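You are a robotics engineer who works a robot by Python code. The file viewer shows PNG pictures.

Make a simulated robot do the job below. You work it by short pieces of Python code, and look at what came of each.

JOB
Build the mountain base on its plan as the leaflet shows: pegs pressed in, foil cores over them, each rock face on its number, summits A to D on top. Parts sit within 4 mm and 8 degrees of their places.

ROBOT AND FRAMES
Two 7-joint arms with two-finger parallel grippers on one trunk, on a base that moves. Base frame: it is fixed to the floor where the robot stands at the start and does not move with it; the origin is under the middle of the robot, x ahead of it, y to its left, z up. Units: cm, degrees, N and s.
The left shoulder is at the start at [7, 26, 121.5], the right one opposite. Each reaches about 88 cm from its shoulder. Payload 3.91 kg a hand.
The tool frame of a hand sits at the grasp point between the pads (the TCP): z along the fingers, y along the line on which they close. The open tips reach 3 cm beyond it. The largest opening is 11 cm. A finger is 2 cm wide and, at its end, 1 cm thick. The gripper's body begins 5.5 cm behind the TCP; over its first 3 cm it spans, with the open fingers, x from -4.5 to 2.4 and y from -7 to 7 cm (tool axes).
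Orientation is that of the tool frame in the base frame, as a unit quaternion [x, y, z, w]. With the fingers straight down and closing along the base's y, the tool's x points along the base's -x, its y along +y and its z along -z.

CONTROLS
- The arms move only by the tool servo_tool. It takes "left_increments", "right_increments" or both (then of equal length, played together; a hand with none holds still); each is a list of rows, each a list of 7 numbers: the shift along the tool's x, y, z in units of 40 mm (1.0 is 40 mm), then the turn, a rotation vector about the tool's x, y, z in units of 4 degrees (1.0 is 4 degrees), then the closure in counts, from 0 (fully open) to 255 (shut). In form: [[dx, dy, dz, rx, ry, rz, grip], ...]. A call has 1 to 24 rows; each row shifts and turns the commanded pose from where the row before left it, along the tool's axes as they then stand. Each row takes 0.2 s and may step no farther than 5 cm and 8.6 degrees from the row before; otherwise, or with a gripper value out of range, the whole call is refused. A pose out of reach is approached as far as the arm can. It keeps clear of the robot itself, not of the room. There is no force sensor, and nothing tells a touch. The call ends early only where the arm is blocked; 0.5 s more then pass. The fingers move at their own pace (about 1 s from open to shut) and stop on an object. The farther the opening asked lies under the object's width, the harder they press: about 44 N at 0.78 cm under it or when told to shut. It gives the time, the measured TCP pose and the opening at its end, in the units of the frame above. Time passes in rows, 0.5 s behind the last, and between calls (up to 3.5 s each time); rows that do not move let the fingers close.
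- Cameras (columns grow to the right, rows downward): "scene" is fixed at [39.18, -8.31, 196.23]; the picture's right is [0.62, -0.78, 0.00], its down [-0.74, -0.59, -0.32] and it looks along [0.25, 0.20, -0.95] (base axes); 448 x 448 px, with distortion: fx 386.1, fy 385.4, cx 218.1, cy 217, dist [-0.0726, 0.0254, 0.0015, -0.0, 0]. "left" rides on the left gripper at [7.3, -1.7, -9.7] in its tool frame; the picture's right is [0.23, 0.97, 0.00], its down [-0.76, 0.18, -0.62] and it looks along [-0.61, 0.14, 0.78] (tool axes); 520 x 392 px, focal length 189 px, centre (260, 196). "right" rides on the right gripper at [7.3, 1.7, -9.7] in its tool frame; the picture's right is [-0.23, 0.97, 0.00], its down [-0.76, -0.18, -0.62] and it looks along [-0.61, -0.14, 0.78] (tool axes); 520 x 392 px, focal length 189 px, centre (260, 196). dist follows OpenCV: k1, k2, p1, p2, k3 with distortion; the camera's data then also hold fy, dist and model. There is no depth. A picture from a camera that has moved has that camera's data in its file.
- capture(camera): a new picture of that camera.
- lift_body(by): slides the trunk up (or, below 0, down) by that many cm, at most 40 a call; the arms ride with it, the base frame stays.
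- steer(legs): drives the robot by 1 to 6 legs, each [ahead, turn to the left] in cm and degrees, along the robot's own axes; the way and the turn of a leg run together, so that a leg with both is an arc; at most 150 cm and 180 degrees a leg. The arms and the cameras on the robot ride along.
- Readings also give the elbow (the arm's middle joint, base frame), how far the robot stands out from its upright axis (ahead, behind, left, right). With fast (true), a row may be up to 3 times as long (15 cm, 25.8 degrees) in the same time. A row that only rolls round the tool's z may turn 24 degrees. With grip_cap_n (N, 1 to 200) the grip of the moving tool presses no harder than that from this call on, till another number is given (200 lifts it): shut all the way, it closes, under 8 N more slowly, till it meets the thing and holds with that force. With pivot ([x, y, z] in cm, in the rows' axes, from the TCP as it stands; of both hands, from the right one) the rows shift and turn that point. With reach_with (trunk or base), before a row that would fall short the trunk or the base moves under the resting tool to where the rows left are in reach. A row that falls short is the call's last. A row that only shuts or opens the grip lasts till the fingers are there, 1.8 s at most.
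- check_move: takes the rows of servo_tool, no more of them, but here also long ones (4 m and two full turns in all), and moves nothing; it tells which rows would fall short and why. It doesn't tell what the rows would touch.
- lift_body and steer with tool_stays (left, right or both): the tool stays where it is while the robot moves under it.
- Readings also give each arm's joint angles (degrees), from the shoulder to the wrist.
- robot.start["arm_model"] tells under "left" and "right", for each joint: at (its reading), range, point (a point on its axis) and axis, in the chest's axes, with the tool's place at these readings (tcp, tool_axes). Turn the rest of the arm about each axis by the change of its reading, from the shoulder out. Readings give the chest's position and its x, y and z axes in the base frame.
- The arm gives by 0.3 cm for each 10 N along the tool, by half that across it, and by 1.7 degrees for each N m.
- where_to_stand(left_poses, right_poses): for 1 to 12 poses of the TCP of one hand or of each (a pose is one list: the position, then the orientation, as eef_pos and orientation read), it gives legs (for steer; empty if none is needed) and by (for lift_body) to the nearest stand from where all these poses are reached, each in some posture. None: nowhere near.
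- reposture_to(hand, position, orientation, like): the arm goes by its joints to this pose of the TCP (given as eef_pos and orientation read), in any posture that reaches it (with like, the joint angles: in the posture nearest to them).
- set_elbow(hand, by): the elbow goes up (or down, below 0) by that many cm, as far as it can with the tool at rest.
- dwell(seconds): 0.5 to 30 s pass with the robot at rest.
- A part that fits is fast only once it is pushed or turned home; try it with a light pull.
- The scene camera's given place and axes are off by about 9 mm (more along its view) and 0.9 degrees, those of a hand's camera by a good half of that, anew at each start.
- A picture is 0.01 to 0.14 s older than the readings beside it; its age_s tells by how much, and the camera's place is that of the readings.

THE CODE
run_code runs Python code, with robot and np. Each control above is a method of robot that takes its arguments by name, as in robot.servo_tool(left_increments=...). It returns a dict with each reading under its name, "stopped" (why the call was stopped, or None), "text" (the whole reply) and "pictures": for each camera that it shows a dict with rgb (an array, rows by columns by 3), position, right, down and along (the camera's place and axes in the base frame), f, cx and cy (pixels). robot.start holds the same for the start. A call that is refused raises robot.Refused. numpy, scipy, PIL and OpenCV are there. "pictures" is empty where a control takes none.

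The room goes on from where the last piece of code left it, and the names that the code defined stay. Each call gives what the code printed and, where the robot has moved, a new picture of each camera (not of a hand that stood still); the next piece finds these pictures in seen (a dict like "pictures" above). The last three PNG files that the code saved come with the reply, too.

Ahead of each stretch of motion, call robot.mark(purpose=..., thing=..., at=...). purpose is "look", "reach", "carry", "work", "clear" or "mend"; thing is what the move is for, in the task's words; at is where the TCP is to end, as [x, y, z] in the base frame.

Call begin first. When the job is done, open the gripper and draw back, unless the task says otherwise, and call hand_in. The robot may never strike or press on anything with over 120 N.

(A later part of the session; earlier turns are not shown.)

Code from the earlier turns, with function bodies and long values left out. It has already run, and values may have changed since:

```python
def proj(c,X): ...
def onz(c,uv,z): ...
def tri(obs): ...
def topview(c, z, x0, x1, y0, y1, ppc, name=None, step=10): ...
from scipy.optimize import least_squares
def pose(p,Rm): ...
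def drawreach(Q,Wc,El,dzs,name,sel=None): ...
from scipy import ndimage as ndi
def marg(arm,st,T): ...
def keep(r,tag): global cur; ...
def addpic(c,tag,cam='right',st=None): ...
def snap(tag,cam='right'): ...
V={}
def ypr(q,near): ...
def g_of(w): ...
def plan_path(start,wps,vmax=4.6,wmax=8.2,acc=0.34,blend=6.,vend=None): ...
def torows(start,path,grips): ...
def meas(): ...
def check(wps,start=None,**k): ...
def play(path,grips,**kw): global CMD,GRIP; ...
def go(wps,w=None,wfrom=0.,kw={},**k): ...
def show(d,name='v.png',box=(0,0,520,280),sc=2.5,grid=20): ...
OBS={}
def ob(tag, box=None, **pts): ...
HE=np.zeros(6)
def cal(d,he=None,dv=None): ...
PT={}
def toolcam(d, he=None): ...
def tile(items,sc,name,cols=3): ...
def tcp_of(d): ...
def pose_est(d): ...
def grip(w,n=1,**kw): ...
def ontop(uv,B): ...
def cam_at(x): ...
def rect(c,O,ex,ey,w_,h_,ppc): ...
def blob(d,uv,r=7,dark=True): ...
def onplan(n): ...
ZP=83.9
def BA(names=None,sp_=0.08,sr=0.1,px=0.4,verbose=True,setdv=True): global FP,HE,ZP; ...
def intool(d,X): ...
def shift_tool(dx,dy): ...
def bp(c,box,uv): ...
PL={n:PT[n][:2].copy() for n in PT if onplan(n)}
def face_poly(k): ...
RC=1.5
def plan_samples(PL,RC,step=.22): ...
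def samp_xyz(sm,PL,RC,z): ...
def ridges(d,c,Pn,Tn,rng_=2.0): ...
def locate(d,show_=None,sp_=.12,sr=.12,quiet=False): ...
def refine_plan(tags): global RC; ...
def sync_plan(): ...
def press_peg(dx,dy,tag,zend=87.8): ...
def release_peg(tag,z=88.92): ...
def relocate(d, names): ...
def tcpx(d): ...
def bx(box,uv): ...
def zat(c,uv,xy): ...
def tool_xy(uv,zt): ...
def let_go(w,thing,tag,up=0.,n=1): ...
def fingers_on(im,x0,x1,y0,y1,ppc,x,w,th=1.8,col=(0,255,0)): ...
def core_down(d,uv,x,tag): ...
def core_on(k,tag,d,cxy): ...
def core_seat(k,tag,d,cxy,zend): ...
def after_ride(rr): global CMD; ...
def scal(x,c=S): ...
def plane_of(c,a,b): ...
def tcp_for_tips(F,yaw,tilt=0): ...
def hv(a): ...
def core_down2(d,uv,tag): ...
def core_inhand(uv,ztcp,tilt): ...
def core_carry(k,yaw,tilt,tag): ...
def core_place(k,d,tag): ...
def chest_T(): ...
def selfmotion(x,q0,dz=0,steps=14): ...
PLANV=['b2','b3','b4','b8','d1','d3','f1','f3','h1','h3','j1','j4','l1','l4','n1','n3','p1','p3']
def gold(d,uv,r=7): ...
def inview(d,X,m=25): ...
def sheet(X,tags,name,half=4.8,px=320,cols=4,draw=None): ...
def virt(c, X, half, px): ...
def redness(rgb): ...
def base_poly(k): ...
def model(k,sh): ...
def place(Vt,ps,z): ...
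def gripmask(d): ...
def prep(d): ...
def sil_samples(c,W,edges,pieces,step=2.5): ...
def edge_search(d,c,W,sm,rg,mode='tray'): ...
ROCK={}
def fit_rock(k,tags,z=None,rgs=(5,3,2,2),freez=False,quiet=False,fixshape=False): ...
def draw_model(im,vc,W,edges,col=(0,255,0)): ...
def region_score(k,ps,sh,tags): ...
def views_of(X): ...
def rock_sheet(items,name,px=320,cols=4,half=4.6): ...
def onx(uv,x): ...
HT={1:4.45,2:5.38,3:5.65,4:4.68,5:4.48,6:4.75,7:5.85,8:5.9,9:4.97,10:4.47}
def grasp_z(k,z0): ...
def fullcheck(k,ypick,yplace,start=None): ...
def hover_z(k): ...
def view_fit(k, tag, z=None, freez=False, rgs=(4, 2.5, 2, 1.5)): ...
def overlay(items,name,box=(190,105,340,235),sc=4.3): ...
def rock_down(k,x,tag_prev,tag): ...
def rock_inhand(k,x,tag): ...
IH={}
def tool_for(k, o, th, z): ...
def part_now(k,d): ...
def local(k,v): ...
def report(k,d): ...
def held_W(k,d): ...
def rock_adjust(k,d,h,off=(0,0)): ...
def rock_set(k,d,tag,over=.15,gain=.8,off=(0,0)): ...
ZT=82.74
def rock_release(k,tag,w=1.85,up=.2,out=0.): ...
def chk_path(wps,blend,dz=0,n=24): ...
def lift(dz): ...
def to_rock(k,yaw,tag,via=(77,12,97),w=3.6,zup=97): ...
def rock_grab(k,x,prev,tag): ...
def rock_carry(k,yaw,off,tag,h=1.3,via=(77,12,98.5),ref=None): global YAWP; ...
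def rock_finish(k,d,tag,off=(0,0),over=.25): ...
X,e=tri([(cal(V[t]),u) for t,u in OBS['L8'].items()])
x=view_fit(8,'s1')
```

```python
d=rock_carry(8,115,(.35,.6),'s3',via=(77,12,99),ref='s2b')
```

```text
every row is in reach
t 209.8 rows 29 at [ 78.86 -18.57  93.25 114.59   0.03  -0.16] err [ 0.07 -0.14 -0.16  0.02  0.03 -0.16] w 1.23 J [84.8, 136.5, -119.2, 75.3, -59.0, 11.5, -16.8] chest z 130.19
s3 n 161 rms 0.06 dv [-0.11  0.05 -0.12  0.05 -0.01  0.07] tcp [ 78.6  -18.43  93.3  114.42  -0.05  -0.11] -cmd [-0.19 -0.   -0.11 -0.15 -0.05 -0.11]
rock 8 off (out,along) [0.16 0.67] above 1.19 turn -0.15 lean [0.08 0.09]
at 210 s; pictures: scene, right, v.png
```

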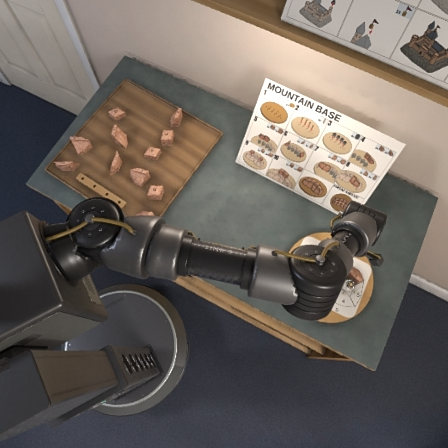

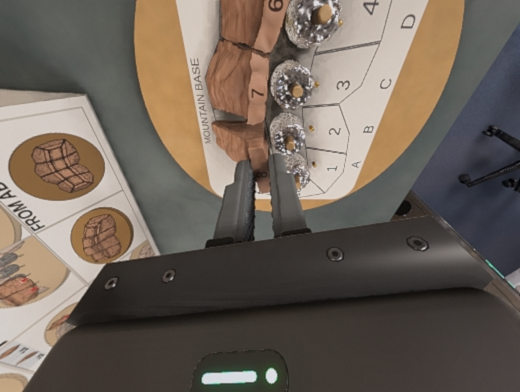

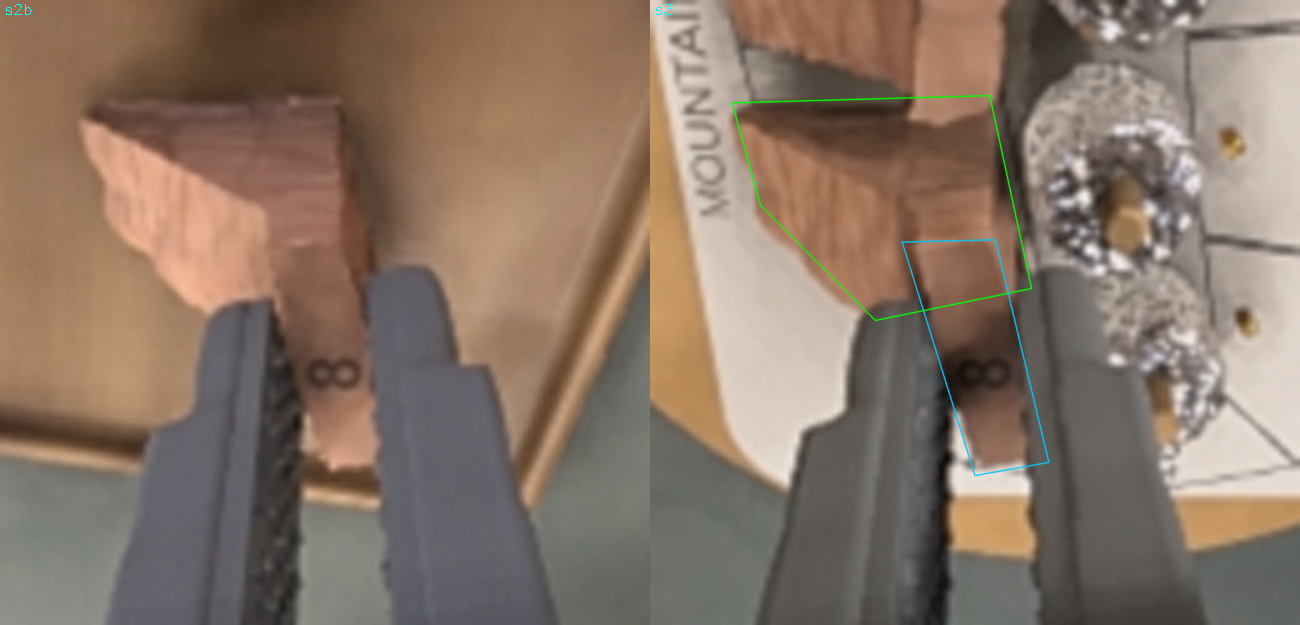

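```python
def step_search(d,c,Pn,Tn,rg):
    # white paper (left of Tn) to tan board
    img=d['rgb'].astype(np.float32);prep(d);uv=proj(c,Pn);tv=proj(c,Pn+Tn*.05)-uv;tv/=np.linalg.norm(tv,axis=1,keepdims=True);nv=np.c_[-tv[:,1],tv[:,0]]
    out=proj(c,Pn+np.c_[Tn[:,1],-Tn[:,0],Tn[:,2]]*.05)-uv;nv*=np.sign((out*nv).sum(1))[:,None]
    o=np.arange(-rg-3,rg+3.01,.25);a=np.array([-1,0,1.]);G=uv[:,None,None,:]+o[None,:,None,None]*nv[:,None,None,:]+a[None,None,:,None]*tv[:,None,None,:];co=[G[...,1],G[...,0]]
    pr=np.stack([ndi.map_coordinates(img[...,i],co,order=1).mean(2) for i in range(3)],2);gm=ndi.map_coordinates(d['gm'],co,order=0,cval=1).max((1,2))
    lum=pr@[.3,.59,.11];ok=np.zeros(len(uv),bool);off=np.zeros(len(uv))
    for i in range(len(uv)):
        wi,tn=pr[i,:4].mean(0),pr[i,-4:].mean(0)
        if gm[i] or wi[2]<120 or wi[2]/wi[0]<.8 or not .35<tn[2]/tn[0]<.66 or not .7<tn[1]/tn[0]<.86 or wi[1]-tn[1]<20: continue
        f_=np.clip((lum[i]-lum[i,-4:].mean())/(lum[i,:4].mean()-lum[i,-4:].mean()),0,1)
        if np.abs(np.diff(f_)).sum()>1.25: continue
        off[i]=o[0]+(f_.sum()-.5)*.25;ok[i]=abs(off[i])<rg
    ok&=(uv[:,0]>8)&(uv[:,0]<511)&(uv[:,1]>8)&(uv[:,1]<300)&((Pn-c['position'])@c['along']>3)
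    return ok,uv+nv*off[:,None],nv
def paper_samples(q):
    cx,cy,th,a,b=q;ex,ey=hv(th),hv(th+90);C=np.array([cx,cy,ZP]);Pn=[];Tn=[]
    for n,t,h,l in((ex,ey,a,b),(ey,-ex,b,a),(-ex,-ey,a,b),(-ey,ex,b,a)):
        for s in np.linspace(-1,1,40 if l==q[4] else 30): Pn.append(C+n*h+t*s*(l-2.3));Tn.append(t)
    return np.array(Pn),np.array(Tn)
for t in PLANV: locate(V[t],quiet=True)
im=topview(cal(V['b2']),ZP,60,92,-38,-5,25,'v.png',2)
PAP=np.array([76.2,-21.4,10.6,9.0,11.4])
for rg in(12,5,2,2):
    Pn,Tn=paper_samples(PAP);dat=[(cal(V[t]),*step_search(V[t],cal(V[t]),Pn,Tn,rg)) for t in PLANV]
    def f(q):
        Pn,_=paper_samples(q);return np.concatenate([((proj(c,Pn[ok])-m[ok])*nv[ok]).sum(1) for c,ok,m,nv in dat])
    s=least_squares(f,PAP,loss='cauchy',f_scale=.5*rg/2);PAP=s.x;print(PAP.round(2),len(s.fun),np.median(abs(s.fun)).round(2))
```

```text
[ 76.43 -21.66  10.68   8.86  11.14] 530 0.18
[ 76.43 -21.67  10.68   8.85  11.12] 837 0.11
[ 76.43 -21.67  10.69   8.85  11.13] 1106 0.09
[ 76.43 -21.67  10.69   8.85  11.13] 1103 0.09
at 210 s; pictures: v.png
```

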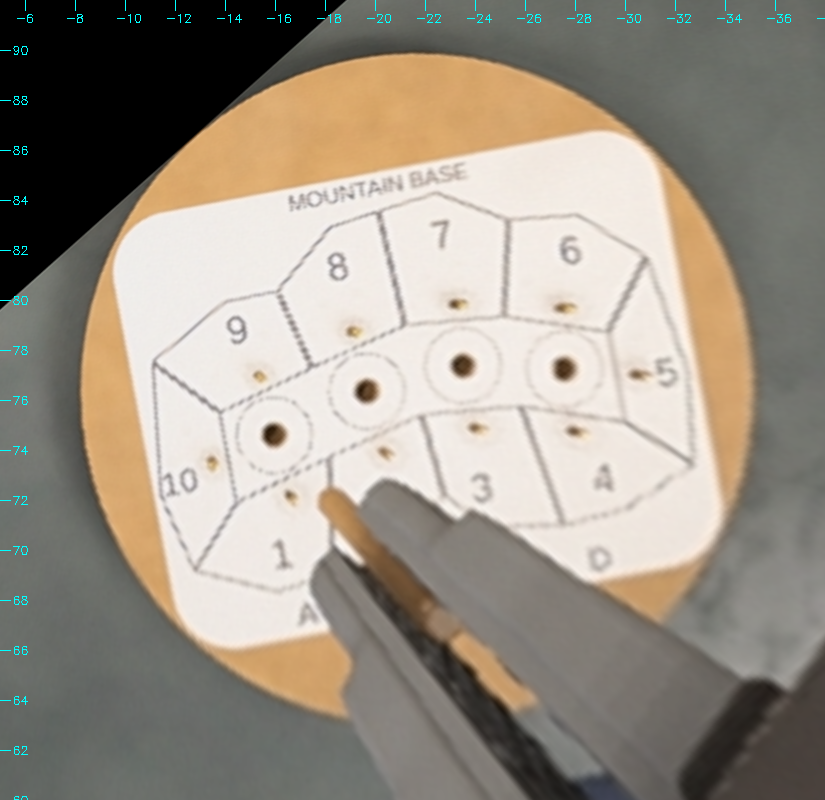

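```python
def rim_search(d,c,Pn,Tn,rg):
    img=d['rgb'].astype(np.float32);prep(d);uv=proj(c,Pn);tv=proj(c,Pn+Tn*.05)-uv;tv/=np.linalg.norm(tv,axis=1,keepdims=True);nv=np.c_[-tv[:,1],tv[:,0]]
    N=np.c_[Tn[:,1],-Tn[:,0],Tn[:,2]];out=proj(c,Pn+N*.05)-uv;nv*=np.sign((out*nv).sum(1))[:,None]
    o=np.arange(-rg-3,rg+3.01,.25);a=np.array([-1,0,1.]);G=uv[:,None,None,:]+o[None,:,None,None]*nv[:,None,None,:]+a[None,None,:,None]*tv[:,None,None,:];co=[G[...,1],G[...,0]]
    pr=np.stack([ndi.map_coordinates(img[...,i],co,order=1).mean(2) for i in range(3)],2);gm=ndi.map_coordinates(d['gm'],co,order=0,cval=1).max((1,2))
    ok=np.zeros(len(uv),bool);off=np.zeros(len(uv))
    for i in range(len(uv)):
        tn,gr=pr[i,:4].mean(0),pr[i,-4:].mean(0)
        if gm[i] or not .35<tn[2]/tn[0]<.66 or not .7<tn[1]/tn[0]<.86 or gr[1]/gr[0]<.93 or tn[0]-gr[0]<40: continue
        f_=np.clip((pr[i,:,0]-gr[0])/(tn[0]-gr[0]),0,1)
        if np.abs(np.diff(f_)).sum()>1.25: continue
        off[i]=o[0]+(f_.sum()-.5)*.25;ok[i]=abs(off[i])<rg
    ok&=(uv[:,0]>8)&(uv[:,0]<511)&(uv[:,1]>8)&(uv[:,1]<300)&((Pn-c['position'])@c['along']>3)&(((Pn-c['position'])*N).sum(1)>2)
    return ok,uv+nv*off[:,None],nv
def rim_samples(q):
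    a=np.radians(np.arange(0,360,3.));return np.c_[q[0]+q[2]*np.cos(a),q[1]+q[2]*np.sin(a),np.full(len(a),q[3])],np.c_[-np.sin(a),np.cos(a),0*a]
RIM=np.array([76.45,-21.65,13.4,ZP])
for rg in(5,2,2):
    Pn,Tn=rim_samples(RIM);dat=[(cal(V[t]),*rim_search(V[t],cal(V[t]),Pn,Tn,rg)) for t in PLANV]
    def f(q):
        Pn,_=rim_samples(q);return np.concatenate([((proj(c,Pn[ok])-m[ok])*nv[ok]).sum(1) for c,ok,m,nv in dat])
    s=least_squares(f,RIM,loss='cauchy',f_scale=.5*rg/2);RIM=s.x
print(RIM.round(2),len(s.fun),np.median(abs(s.fun)).round(2))
PLACED=[7,6]
def locate(d,sp_=.12,sr=.12,quiet=False,lines=True):
    covered=set()
    for k in PLACED:
        f_=face_poly(k);covered|={(f_[0],f_[1]),(f_[3],f_[4]),(f_[4],f_[3]),(f_[1],f_[2]),(f_[2],f_[3]),(f_[4],f_[0])}
    sm=[s for s in plan_samples(PL,RC) if s[1] is not None and (s[0],s[1]) not in covered];dv=d.get('dv',np.zeros(6)).copy()
    sets=[(step_search,*paper_samples(PAP)),(rim_search,*rim_samples(RIM))]
    if lines and sm: sets.append((ridges,*samp_xyz(sm,PL,RC,ZP)))
    for rg in(3.,1.5,1.25):
        c=cal(d,HE,dv);got=[(Pn,*fn(d,c,Pn,Tn,rg)) for fn,Pn,Tn in sets]
        X=np.concatenate([g[0][g[1]] for g in got]);m=np.concatenate([g[2][g[1]] for g in got]);nv=np.concatenate([g[3][g[1]] for g in got])
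        f=lambda x:np.r_[x/np.array([sp_]*3+[sr]*3),((proj(cal(d,HE,x),X)-m)*nv).sum(1)/.5]
        s=least_squares(f,dv,loss='cauchy',f_scale=1.5);dv=s.x
    d['dv']=dv;x=tcpx(d)
    if not quiet: print(d['tag'],'n',[int(g[1].sum()) for g in got],'med',(np.median(abs(s.fun[6:]))*.5).round(2),'tcp',x.round(2),'-cmd',(x-d['cmd']).round(2))
    return x
for t in('q7','r4b','s3'):
    print('old',tcpx(V[t]).round(2));locate(V[t],lines=False);locate(V[t])
report(8,V['s3'])
```

```text
[ 76.44 -21.65  13.43  83.99] 863 0.08
old [ 79.87 -23.15  91.18  94.54  -0.08  -0.49]
q7 n [65, 52] med 0.07 tcp [ 79.86 -23.14  91.19  94.55  -0.12  -0.44] -cmd [-0.06  0.09 -0.02  0.03 -0.12 -0.44]
q7 n [65, 52, 209] med 0.05 tcp [ 79.87 -23.14  91.19  94.54  -0.12  -0.48] -cmd [-0.05  0.09 -0.02  0.02 -0.12 -0.48]
old [ 79.65 -27.35  90.75  81.4   -0.25   0.08]
r4b n [78, 48] med 0.06 tcp [ 79.65 -27.35  90.76  81.36  -0.29   0.09] -cmd [-0.12  0.06  0.18 -0.1  -0.29  0.09]
r4b n [78, 47, 225] med 0.05 tcp [ 79.66 -27.35  90.76  81.39  -0.32   0.06] -cmd [-0.11  0.06  0.18 -0.08 -0.32  0.06]
old [ 78.6  -18.43  93.3  114.42  -0.05  -0.11]
s3 n [64, 54] med 0.06 tcp [ 78.61 -18.44  93.29 114.42  -0.08  -0.17] -cmd [-0.19 -0.01 -0.12 -0.15 -0.08 -0.17]
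s3 n [64, 53, 149] med 0.06 tcp [ 78.61 -18.42  93.29 114.41  -0.1   -0.19] -cmd [-0.19  0.01 -0.12 -0.16 -0.1  -0.19]
rock 8 off (out,along) [0.16 0.67] above 1.18 turn -0.16 lean [0.14 0.17]
at 210 s; pictures: none, as the robot has not moved
```

```python
rock_finish(8,V['s3'],'s4',off=(.02,.05));
```

```text
t 210.6 rows 2 at [ 78.87 -19.27  92.93 114.65   0.03  -0.16] err [-0.06 -0.22 -0.22  0.08  0.03 -0.16] w 1.23 J [85.2, 135.9, -120.3, 73.1, -58.5, 12.6, -18.2] chest z 130.19
s4a n [64, 55, 149] med 0.06 tcp [ 78.79 -19.1   92.97 114.46  -0.13  -0.27] -cmd [-0.14 -0.05 -0.18 -0.11 -0.13 -0.27]
rock 8 off (out,along) [ 0.03 -0.03] above 0.86 turn -0.11 lean [0.19 0.23]
t 211.8 rows 4 at [ 78.93 -19.3   92.08 114.49  -0.19   0.12] err [ 0.03 -0.25  0.04 -0.08 -0.19  0.12] w 1.23 J [86.5, 135.9, -121.7, 72.6, -57.6, 12.0, -18.4] chest z 130.19
s4b n [64, 54, 150] med 0.06 tcp [ 78.74 -19.12  92.07 114.45  -0.13  -0.08] -cmd [-0.16 -0.08  0.03 -0.12 -0.13 -0.08]
rock 8 off (out,along) [ 0.   -0.02] above -0.04 turn -0.12 lean [0.02 0.15]
at 212 s; pictures: scene, right, v.png
```

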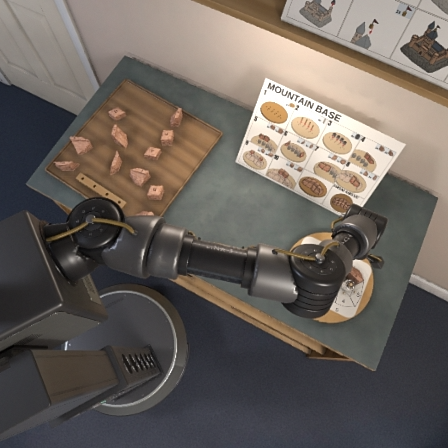

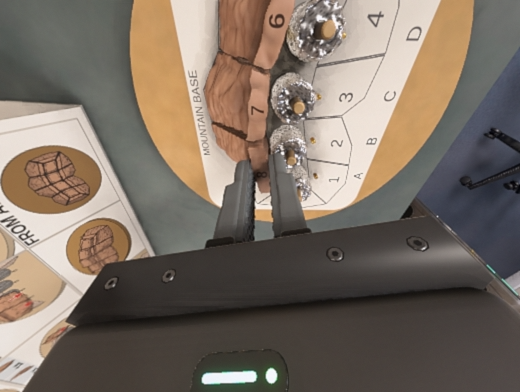

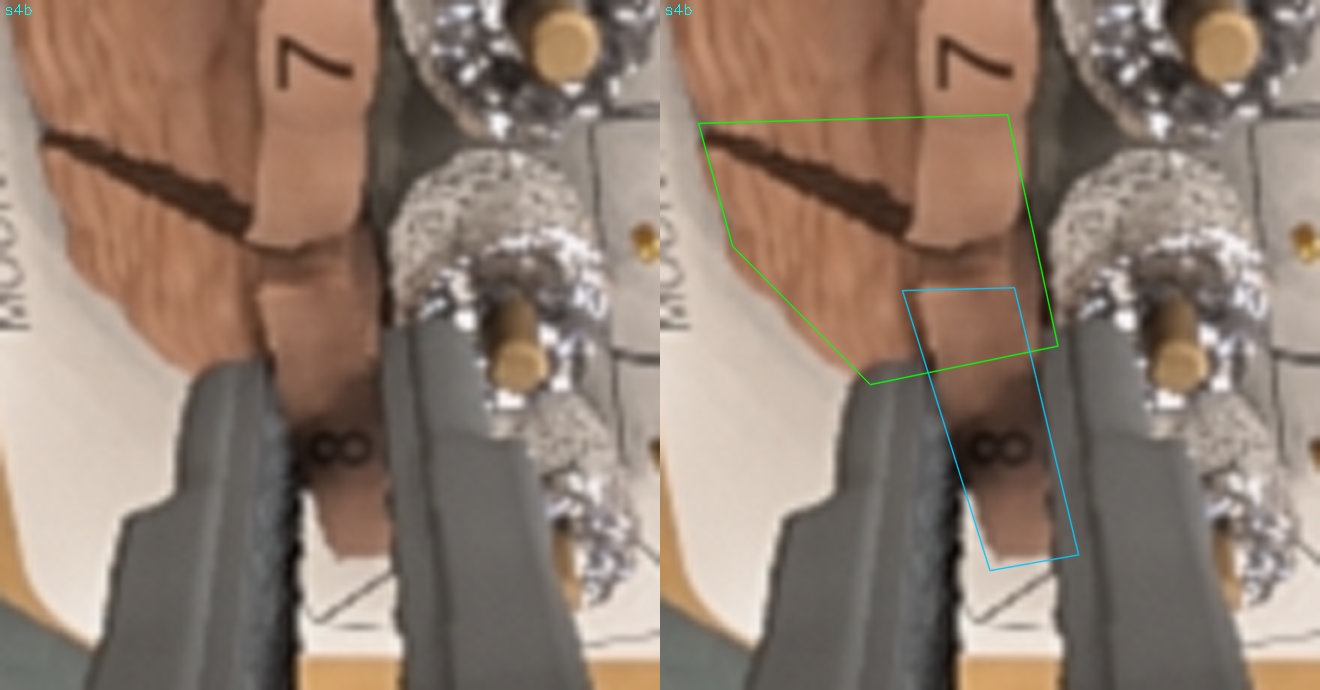

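```python
PLACED.append(8)
rock_release(8,'s5',w=1.85,up=.2)
overlay([('s4b',None,None),('s5',None,None)],'v2.png',(205,100,315,215),6)
x=to_rock(9,203,'t1')
```

```text
t 212.5 rows 2 at [ 78.84 -19.22  92.14 114.59   0.22   0.13] err [-0.06 -0.17 -0.1   0.02  0.22  0.13] w 1.84 J [86.5, 135.7, -121.7, 72.1, -57.8, 12.7, -18.7] chest z 130.19
s5 n [59, 55, 155] med 0.06 tcp [ 78.71 -19.13  92.15 114.46   0.16  -0.05] -cmd [-0.18 -0.08 -0.09 -0.11  0.16 -0.05]
every row is in reach
t 216.8 rows 19 at [ 91.05  47.78  91.61 202.84   0.22   0.05] err [ 0.17 -0.06 -0.03 -0.03  0.22  0.05] w 3.59 J [82.7, 57.9, -106.3, 61.4, -68.3, 7.2, -40.8] chest z 130.33
view fit t1 [ 90.71  47.89 113.96  82.73] sd [0.03 0.03 0.91 0.03] n 84 vs before [-0.17  0.05  1.09 -0.01]
at 217 s; pictures: scene, right, v2.png, v.png
```

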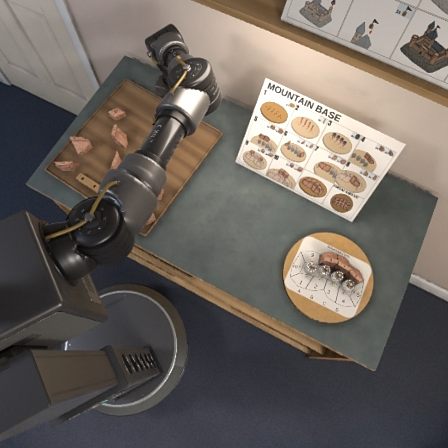

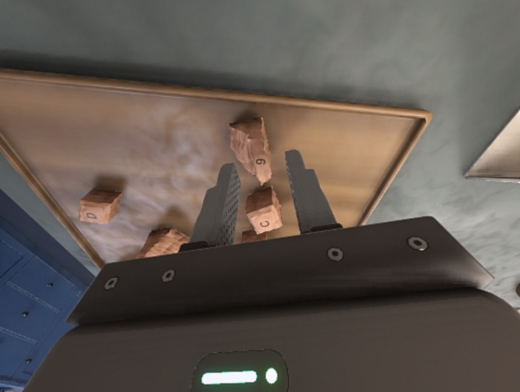

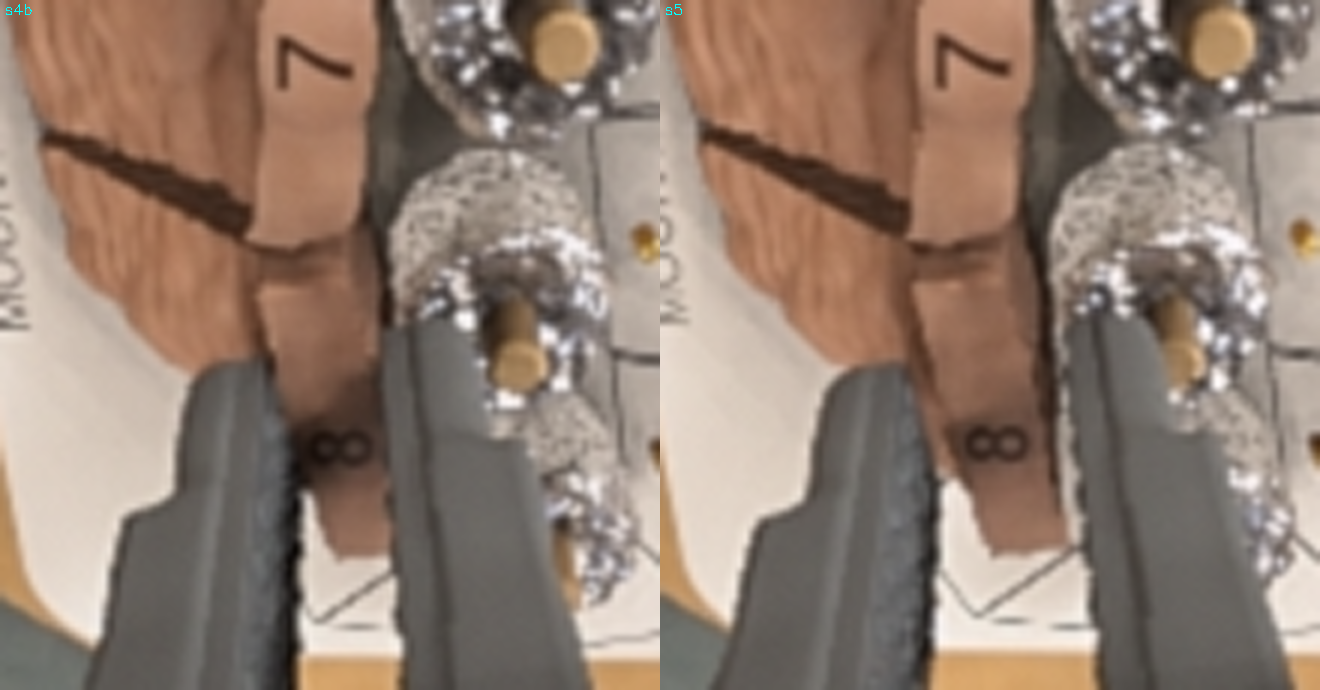

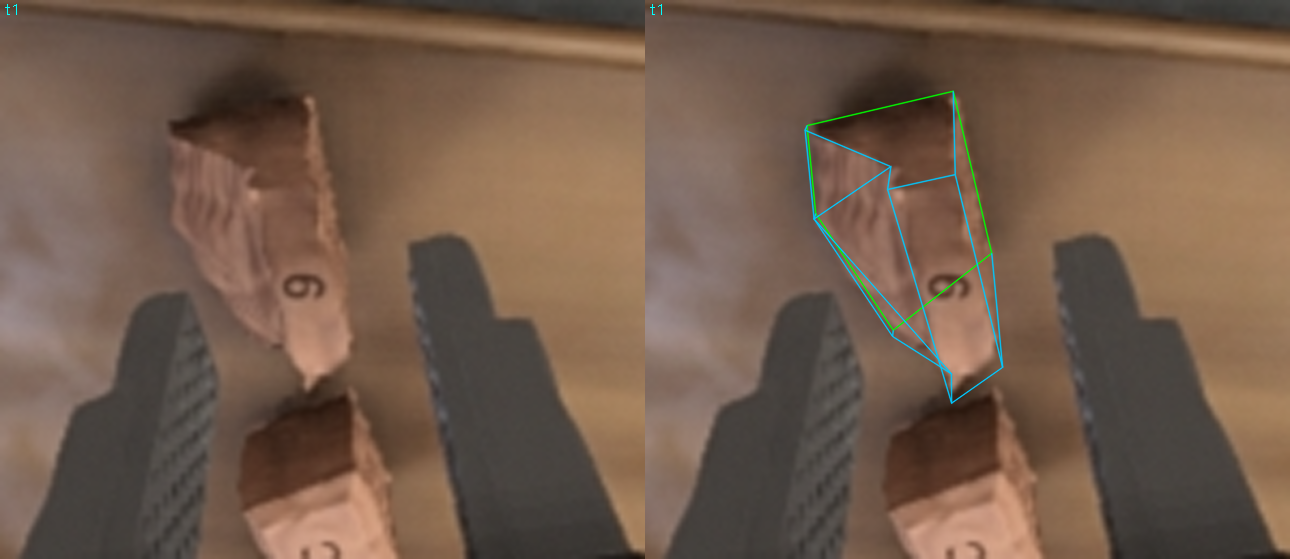

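```python
print(onz(cal(V['t1']),bx((190,95,4.3),(304,287)),PT['L96'][2]),x)
HT[9]=4.88;ROCK[9]['sh'][:2]=[4.8,4.85];x[2]=113.3
rock_grab(9,x,'t1','t2')
```

```text
[[90.71925619 47.85223072 87.67819228]] [ 90.71198205  47.89297629 113.96352627  82.73325796]
move [-0.12  0.1  -2.07  0.51 -0.04 -0.  ]
t 218.1 rows 4 at [ 90.84  47.78  89.48 203.32   0.09   0.14] err [ 0.08 -0.16 -0.09 -0.07  0.12  0.14] w 3.59 J [79.8, 56.7, -106.3, 59.5, -65.5, 7.6, -41.5] chest z 130.33
tcp [ 90.81  47.87  89.41 203.24  -0.01   0.04] want [ 90.71  47.89  89.66 203.3    0.     0.  ]
view fit t2a [ 90.83  47.81 111.92  82.56] sd [0.06 0.03 0.76 0.15] n 97 vs before [ 0.12 -0.08 -1.38 -0.18]
pin in tool [-0.    0.07  6.85] outward in tool [ 0.023 -1.     0.001]
t 220.2 rows 1 at [ 90.83  47.81  89.51 203.43   0.09   0.14] err [ 0.07 -0.13 -0.06  0.05  0.12  0.14] w 1.26 J [79.8, 56.6, -106.3, 59.3, -65.7, 7.7, -41.6] chest z 130.33
view fit t2b [ 90.8   47.93 112.85  82.56] sd [0.04 0.03 1.25 0.03] n 61 vs before [-0.03  0.12  0.94 -0.  ]
pin in tool [ 0.03 -0.02  6.88] outward in tool [ 0.007 -1.     0.   ]
in hand [ 0.05 -0.01  6.75] -89.88
at 220 s; pictures: scene, right, v.png
```

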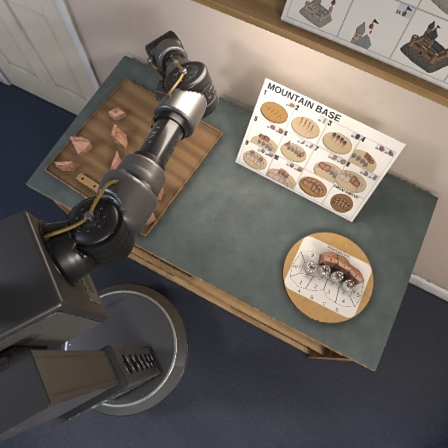

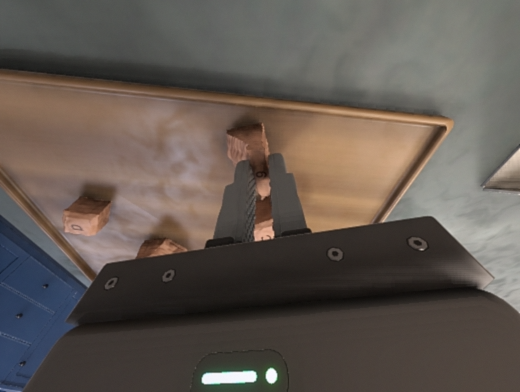

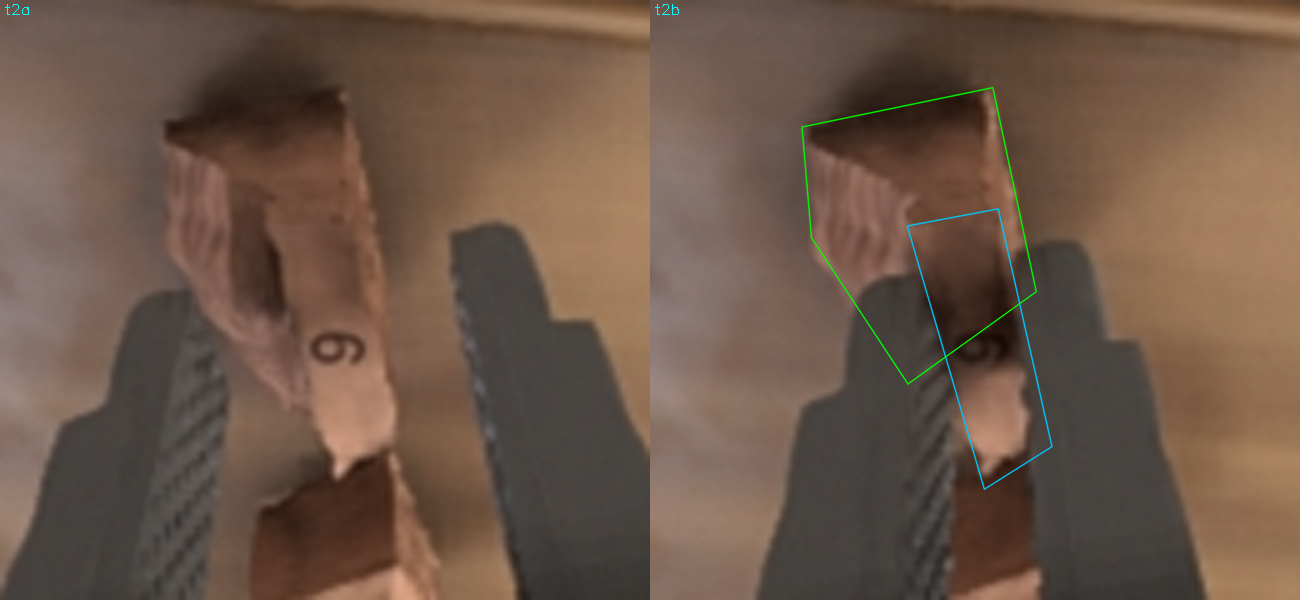

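```python
print('label in tool',tool_xy(bx((195,105,5),(333,347)),6.75-4.94))
d=rock_carry(9,116,(.4,.6),'t3',ref='t2b')
```

```text
label in tool [0.12642663 0.01106982 1.81      ]
every row is in reach
t 224.7 rows 20 at [ 77.18 -14.77  92.06 115.99   0.1   -0.06] err [ 0.11 -0.2   0.01 -0.04  0.1  -0.06] w 1.22 J [84.9, 138.6, -119.5, 86.0, -57.5, 6.0, -11.2] chest z 129.89
t3 n [49, 42, 117] med 0.06 tcp [ 76.95 -14.75  92.08 115.88  -0.04  -0.21] -cmd [-0.12 -0.17  0.03 -0.15 -0.04 -0.21]
rock 9 off (out,along) [0.19 0.49] above 1.33 turn -0.15 lean [0.17 0.13]
at 225 s; pictures: scene, right, v.png
```

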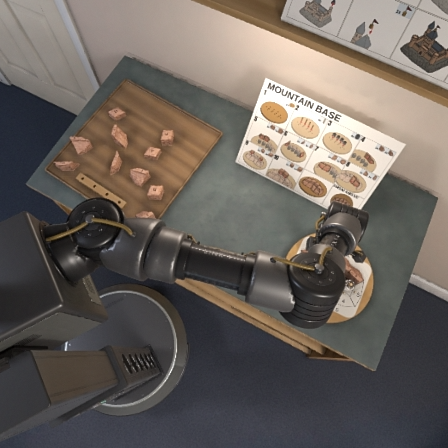

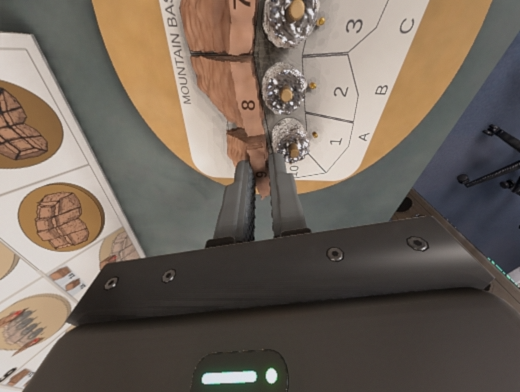

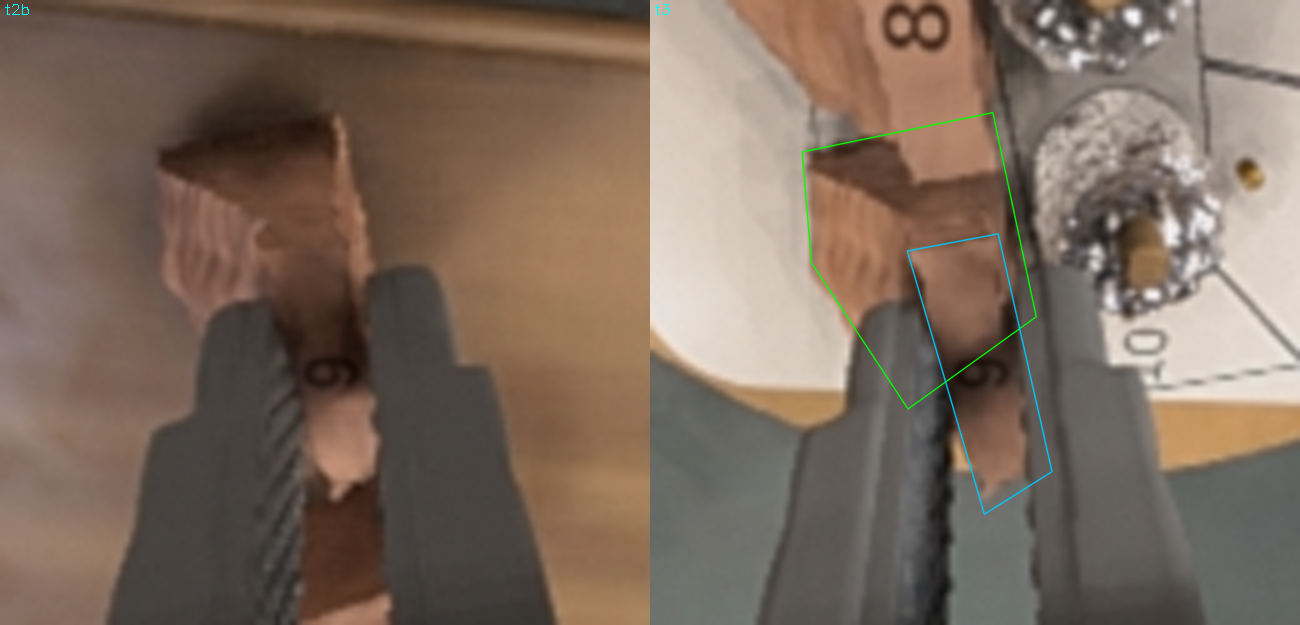

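```python
IH[9][0][0]=.07
rock_finish(9,V['t3'],'t4',off=(.02,.05));
```

```text
t 225.5 rows 2 at [ 77.14 -15.29  91.77 115.99   0.1   -0.06] err [ 0.04 -0.26  0.12 -0.04  0.1  -0.06] w 1.22 J [85.3, 138.4, -120.3, 84.7, -57.0, 6.4, -12.1] chest z 130.02
t4a n [49, 44, 116] med 0.05 tcp [ 77.02 -15.2   91.68 115.86  -0.07  -0.26] -cmd [-0.08 -0.17  0.04 -0.17 -0.07 -0.26]
rock 9 off (out,along) [0.05 0.03] above 0.93 turn -0.17 lean [0.2  0.18]
t 226.5 rows 4 at [ 77.   -15.37  90.89 115.99  -0.1    0.06] err [-0.07 -0.3   0.42 -0.04 -0.1   0.06] w 1.22 J [86.6, 138.0, -121.9, 83.7, -56.2, 6.1, -12.6] chest z 129.96
t4b n [51, 44, 115] med 0.05 tcp [ 76.95 -15.19  90.88 115.9   -0.11  -0.05] -cmd [-0.13 -0.12  0.41 -0.13 -0.11 -0.05]
rock 9 off (out,along) [0.02 0.07] above 0.12 turn -0.13 lean [-0.    0.13]
at 227 s; pictures: scene, right, v.png
```

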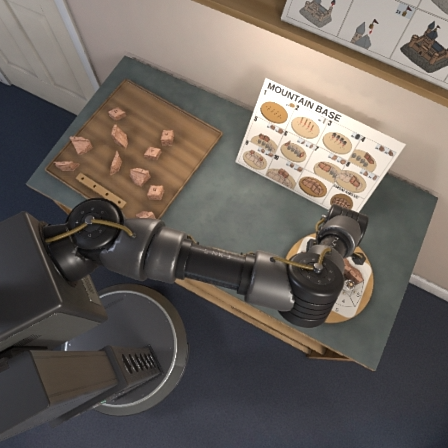

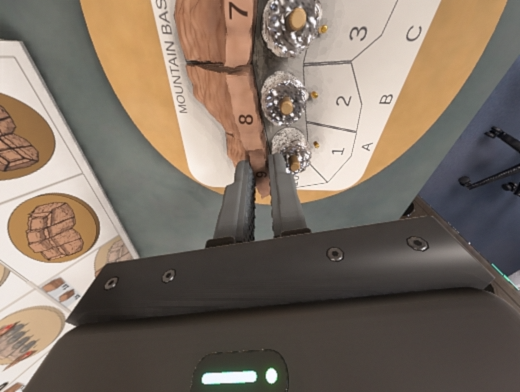

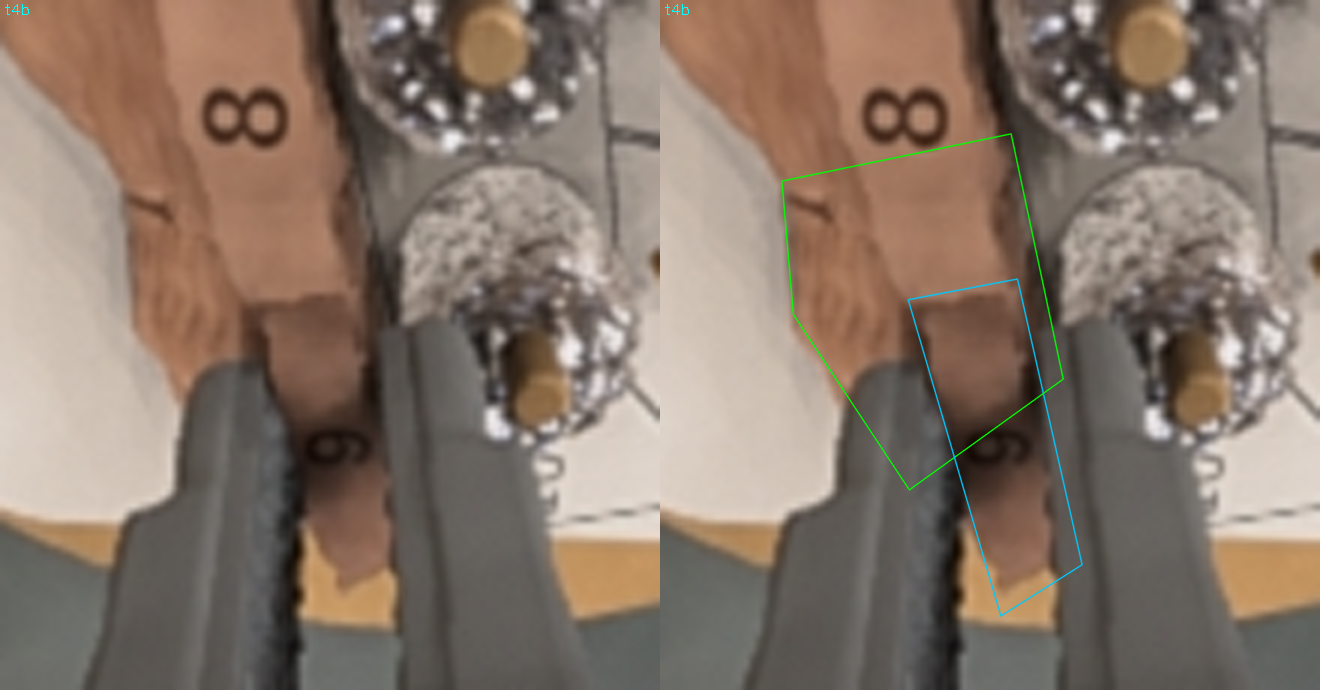

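```python
PLACED.append(9)
rock_release(9,'t5',w=1.68,up=.4,out=.04)
overlay([('t4b',None,None),('t5',None,None)],'v2.png',(205,100,315,215),6)
x=to_rock(10,205,'u1')
```

```text
t 227.7 rows 2 at [ 77.15 -15.27  90.73 115.99  -0.    -0.  ] err [ 0.04 -0.22 -0.14 -0.04 -0.   -0.  ] w 1.72 J [86.4, 138.1, -121.7, 84.0, -56.2, 6.1, -12.5] chest z 130.06
t5 n [48, 45, 106] med 0.06 tcp [ 77.01 -15.16  90.84 115.94   0.04  -0.1 ] -cmd [-0.1  -0.11 -0.03 -0.09  0.04 -0.1 ]
every row is in reach
t 232.1 rows 20 at [ 65.36  52.4   91.28 204.71  -0.22  -0.05] err [ 0.09 -0.08  0.14  0.05 -0.22 -0.05] w 3.61 J [87.0, 48.4, -112.3, 109.1, -67.4, -9.8, 11.1] chest z 129.84
view fit u1 [ 65.26  52.52 113.7   82.75] sd [0.03 0.02 0.34 0.03] n 202 vs before [-0.02  0.04 -0.97  0.01]
at 232 s; pictures: scene, right, v2.png, v.png
```

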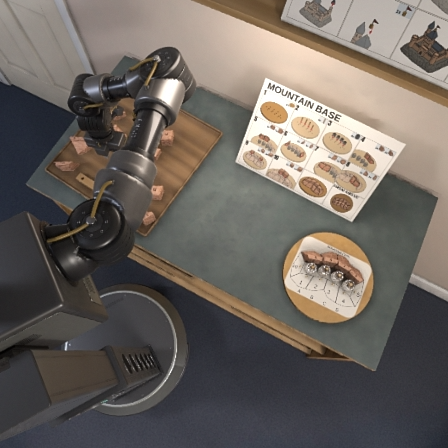

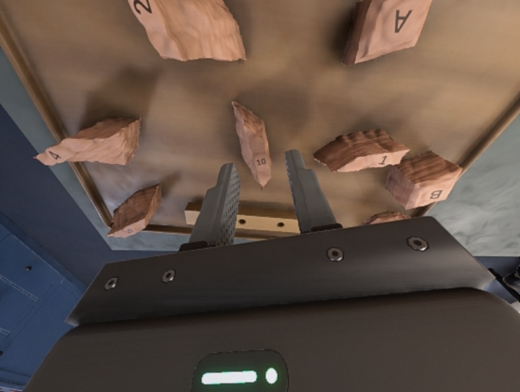

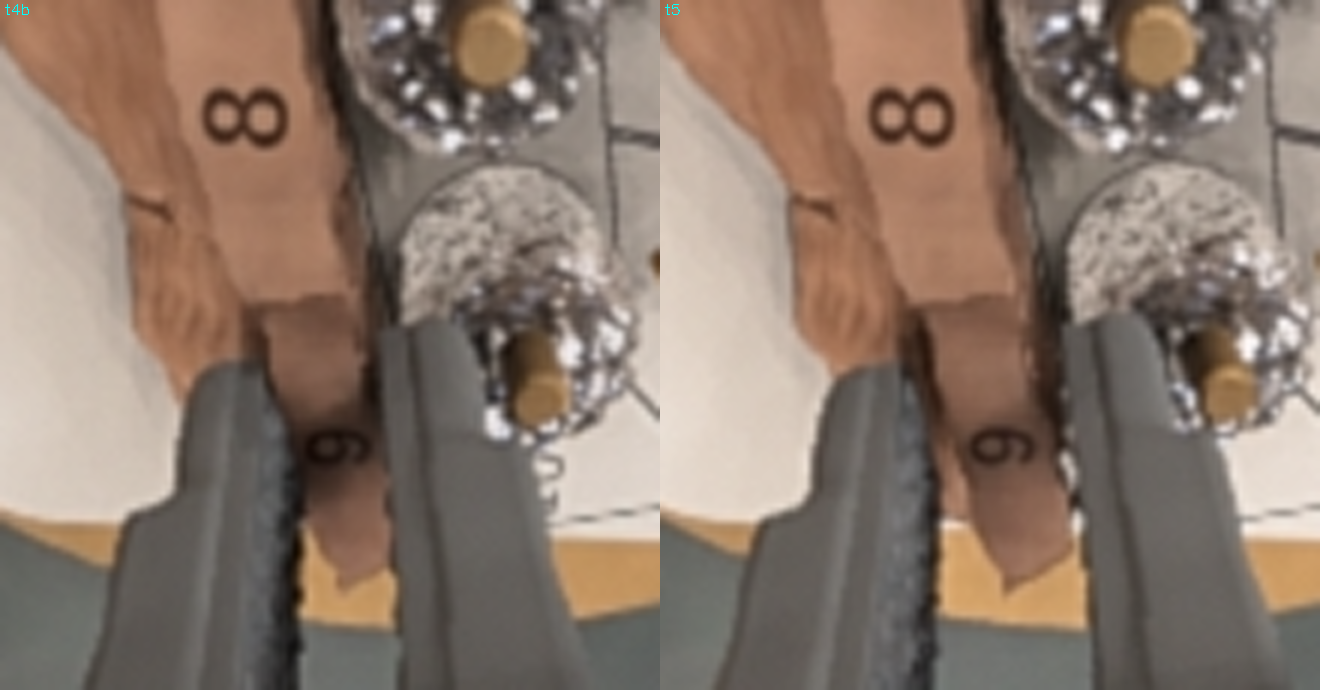

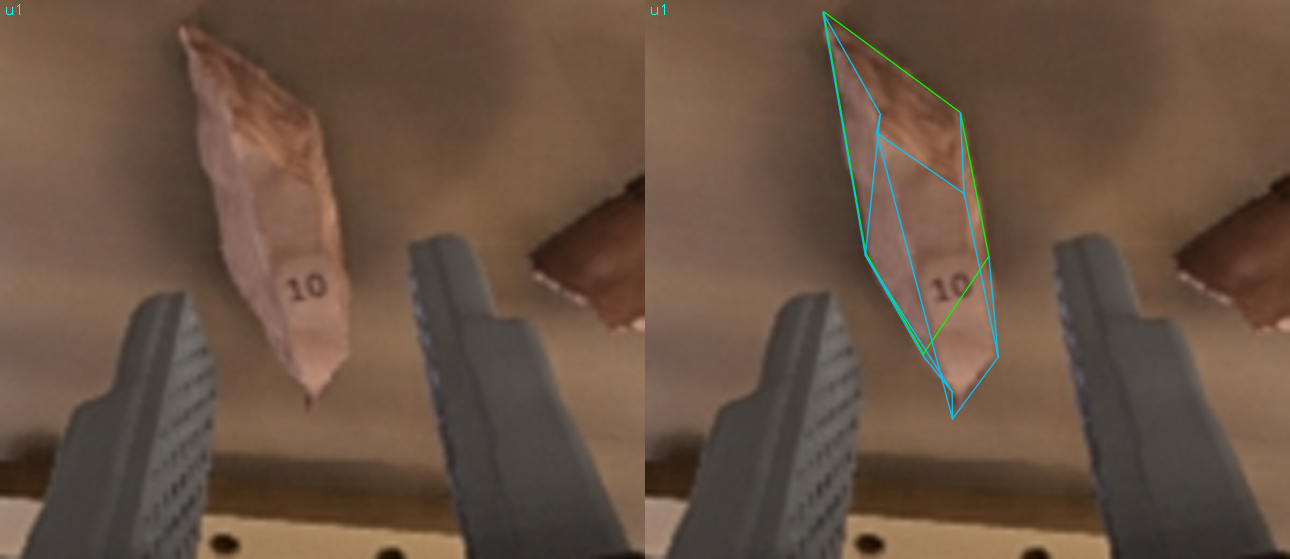

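```python
GAP=.1;ROCK[10]['ps']=x[:3];x=view_fit(10,'u1');x[2]=(x[2]+114.66)/2
print(onz(cal(V['u1']),bx((190,95,4.3),(307,288)),PT['L10'][2]))
rock_grab(10,x,'u1','u2')
```

```text
view fit u1 [ 65.29  52.52 113.51  82.75] sd [0.03 0.02 0.34 0.03] n 197 vs before [ 0.03  0.   -0.19  0.01]
[[65.27386755 52.45336661 87.22384644]]
move [-0.12  0.05 -2.07 -0.54  0.12  0.08]
t 233.4 rows 4 at [ 65.29  52.41  89.18 204.24   0.42   0.21] err [ 0.14 -0.13  0.11  0.12  0.31  0.13] w 3.61 J [84.2, 48.0, -112.4, 106.9, -65.0, -10.9, 9.6] chest z 129.84
tcp [ 65.21  52.47  89.23 204.13   0.4    0.22] want [ 65.29  52.52  89.27 204.08   0.     0.  ]
view fit u2a [ 65.24  52.53 113.37  82.8 ] sd [0.04 0.02 0.33 0.09] n 223 vs before [-0.05  0.   -0.71  0.06]
pin in tool [ 0.1  -0.01  6.43] outward in tool [ 0.013 -1.     0.004]
t 235.5 rows 1 at [ 65.34  52.43  89.08 204.13   0.42   0.21] err [ 0.19 -0.11  0.01  0.01  0.31  0.13] w 1.23 J [84.1, 47.9, -112.4, 106.6, -64.9, -10.8, 9.4] chest z 129.84
view fit u2b [ 65.35  52.58 113.98  82.8 ] sd [0.04 0.02 0.59 0.03] n 122 vs before [ 0.11  0.05  0.61 -0.  ]
pin in tool [ 0.08 -0.    6.39] outward in tool [ 0.002 -1.     0.005]
in hand [ 0.09 -0.    6.41] -89.96
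at 235 s; pictures: scene, right, v.png
```

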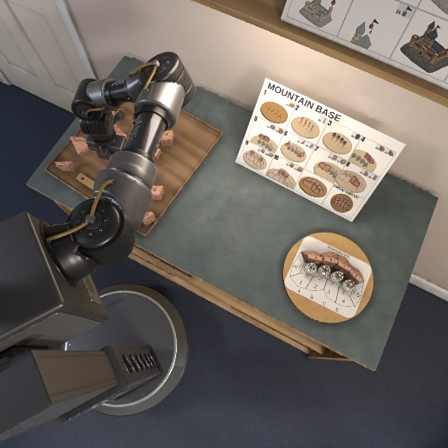

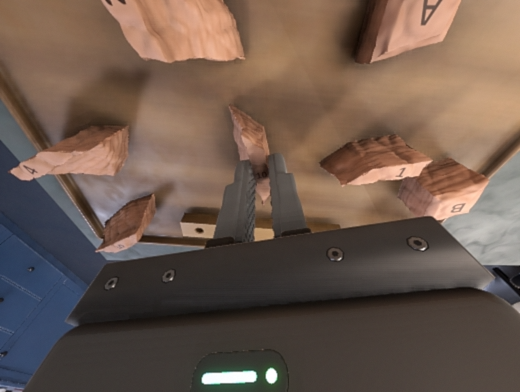

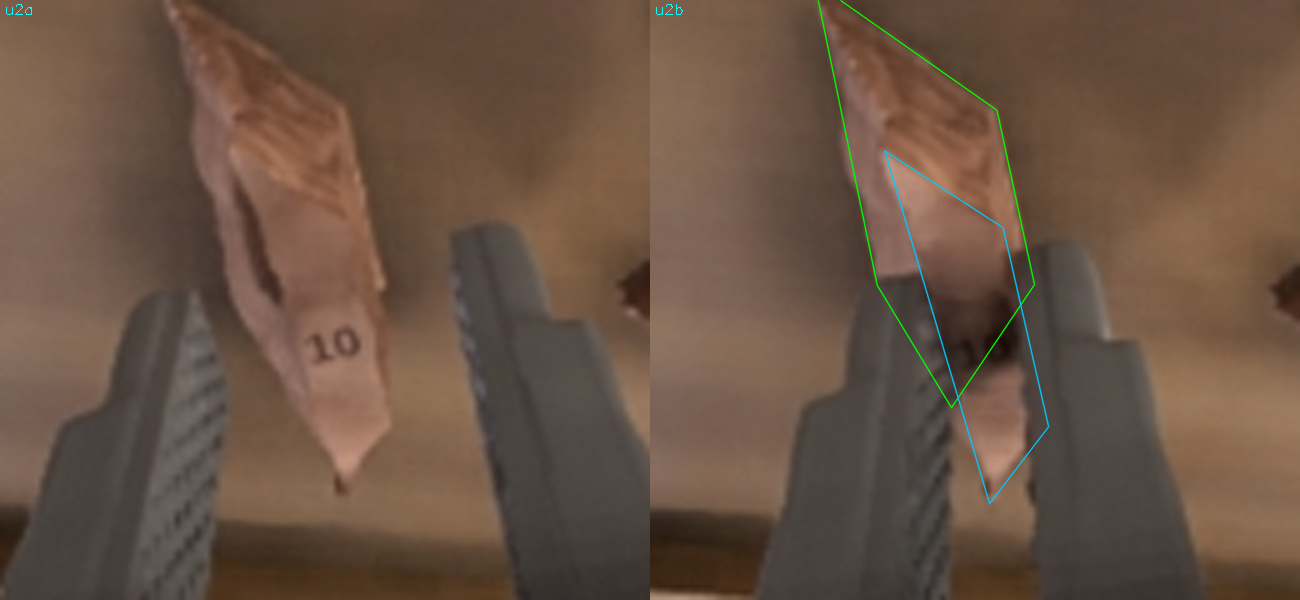

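```python
d=rock_carry(10,190.6,(.5,.35),'u3',ref='u2b')
```

```text
every row is in reach
t 240.2 rows 21 at [ 73.2  -13.13  91.6  190.55   0.11   0.01] err [ 0.14 -0.08 -0.11 -0.09  0.11  0.01] w 1.22 J [73.8, 138.6, -127.2, 98.0, -41.1, 6.2, -75.9] chest z 129.66
u3 n [43, 40, 148] med 0.08 tcp [ 73.02 -13.15  91.65 190.34  -0.08  -0.05] -cmd [-0.04 -0.1  -0.06 -0.3  -0.08 -0.05]
rock 10 off (out,along) [0.4 0.4] above 1.24 turn -0.3 lean [-0.08  0.03]
at 240 s; pictures: scene, right, v.png
```

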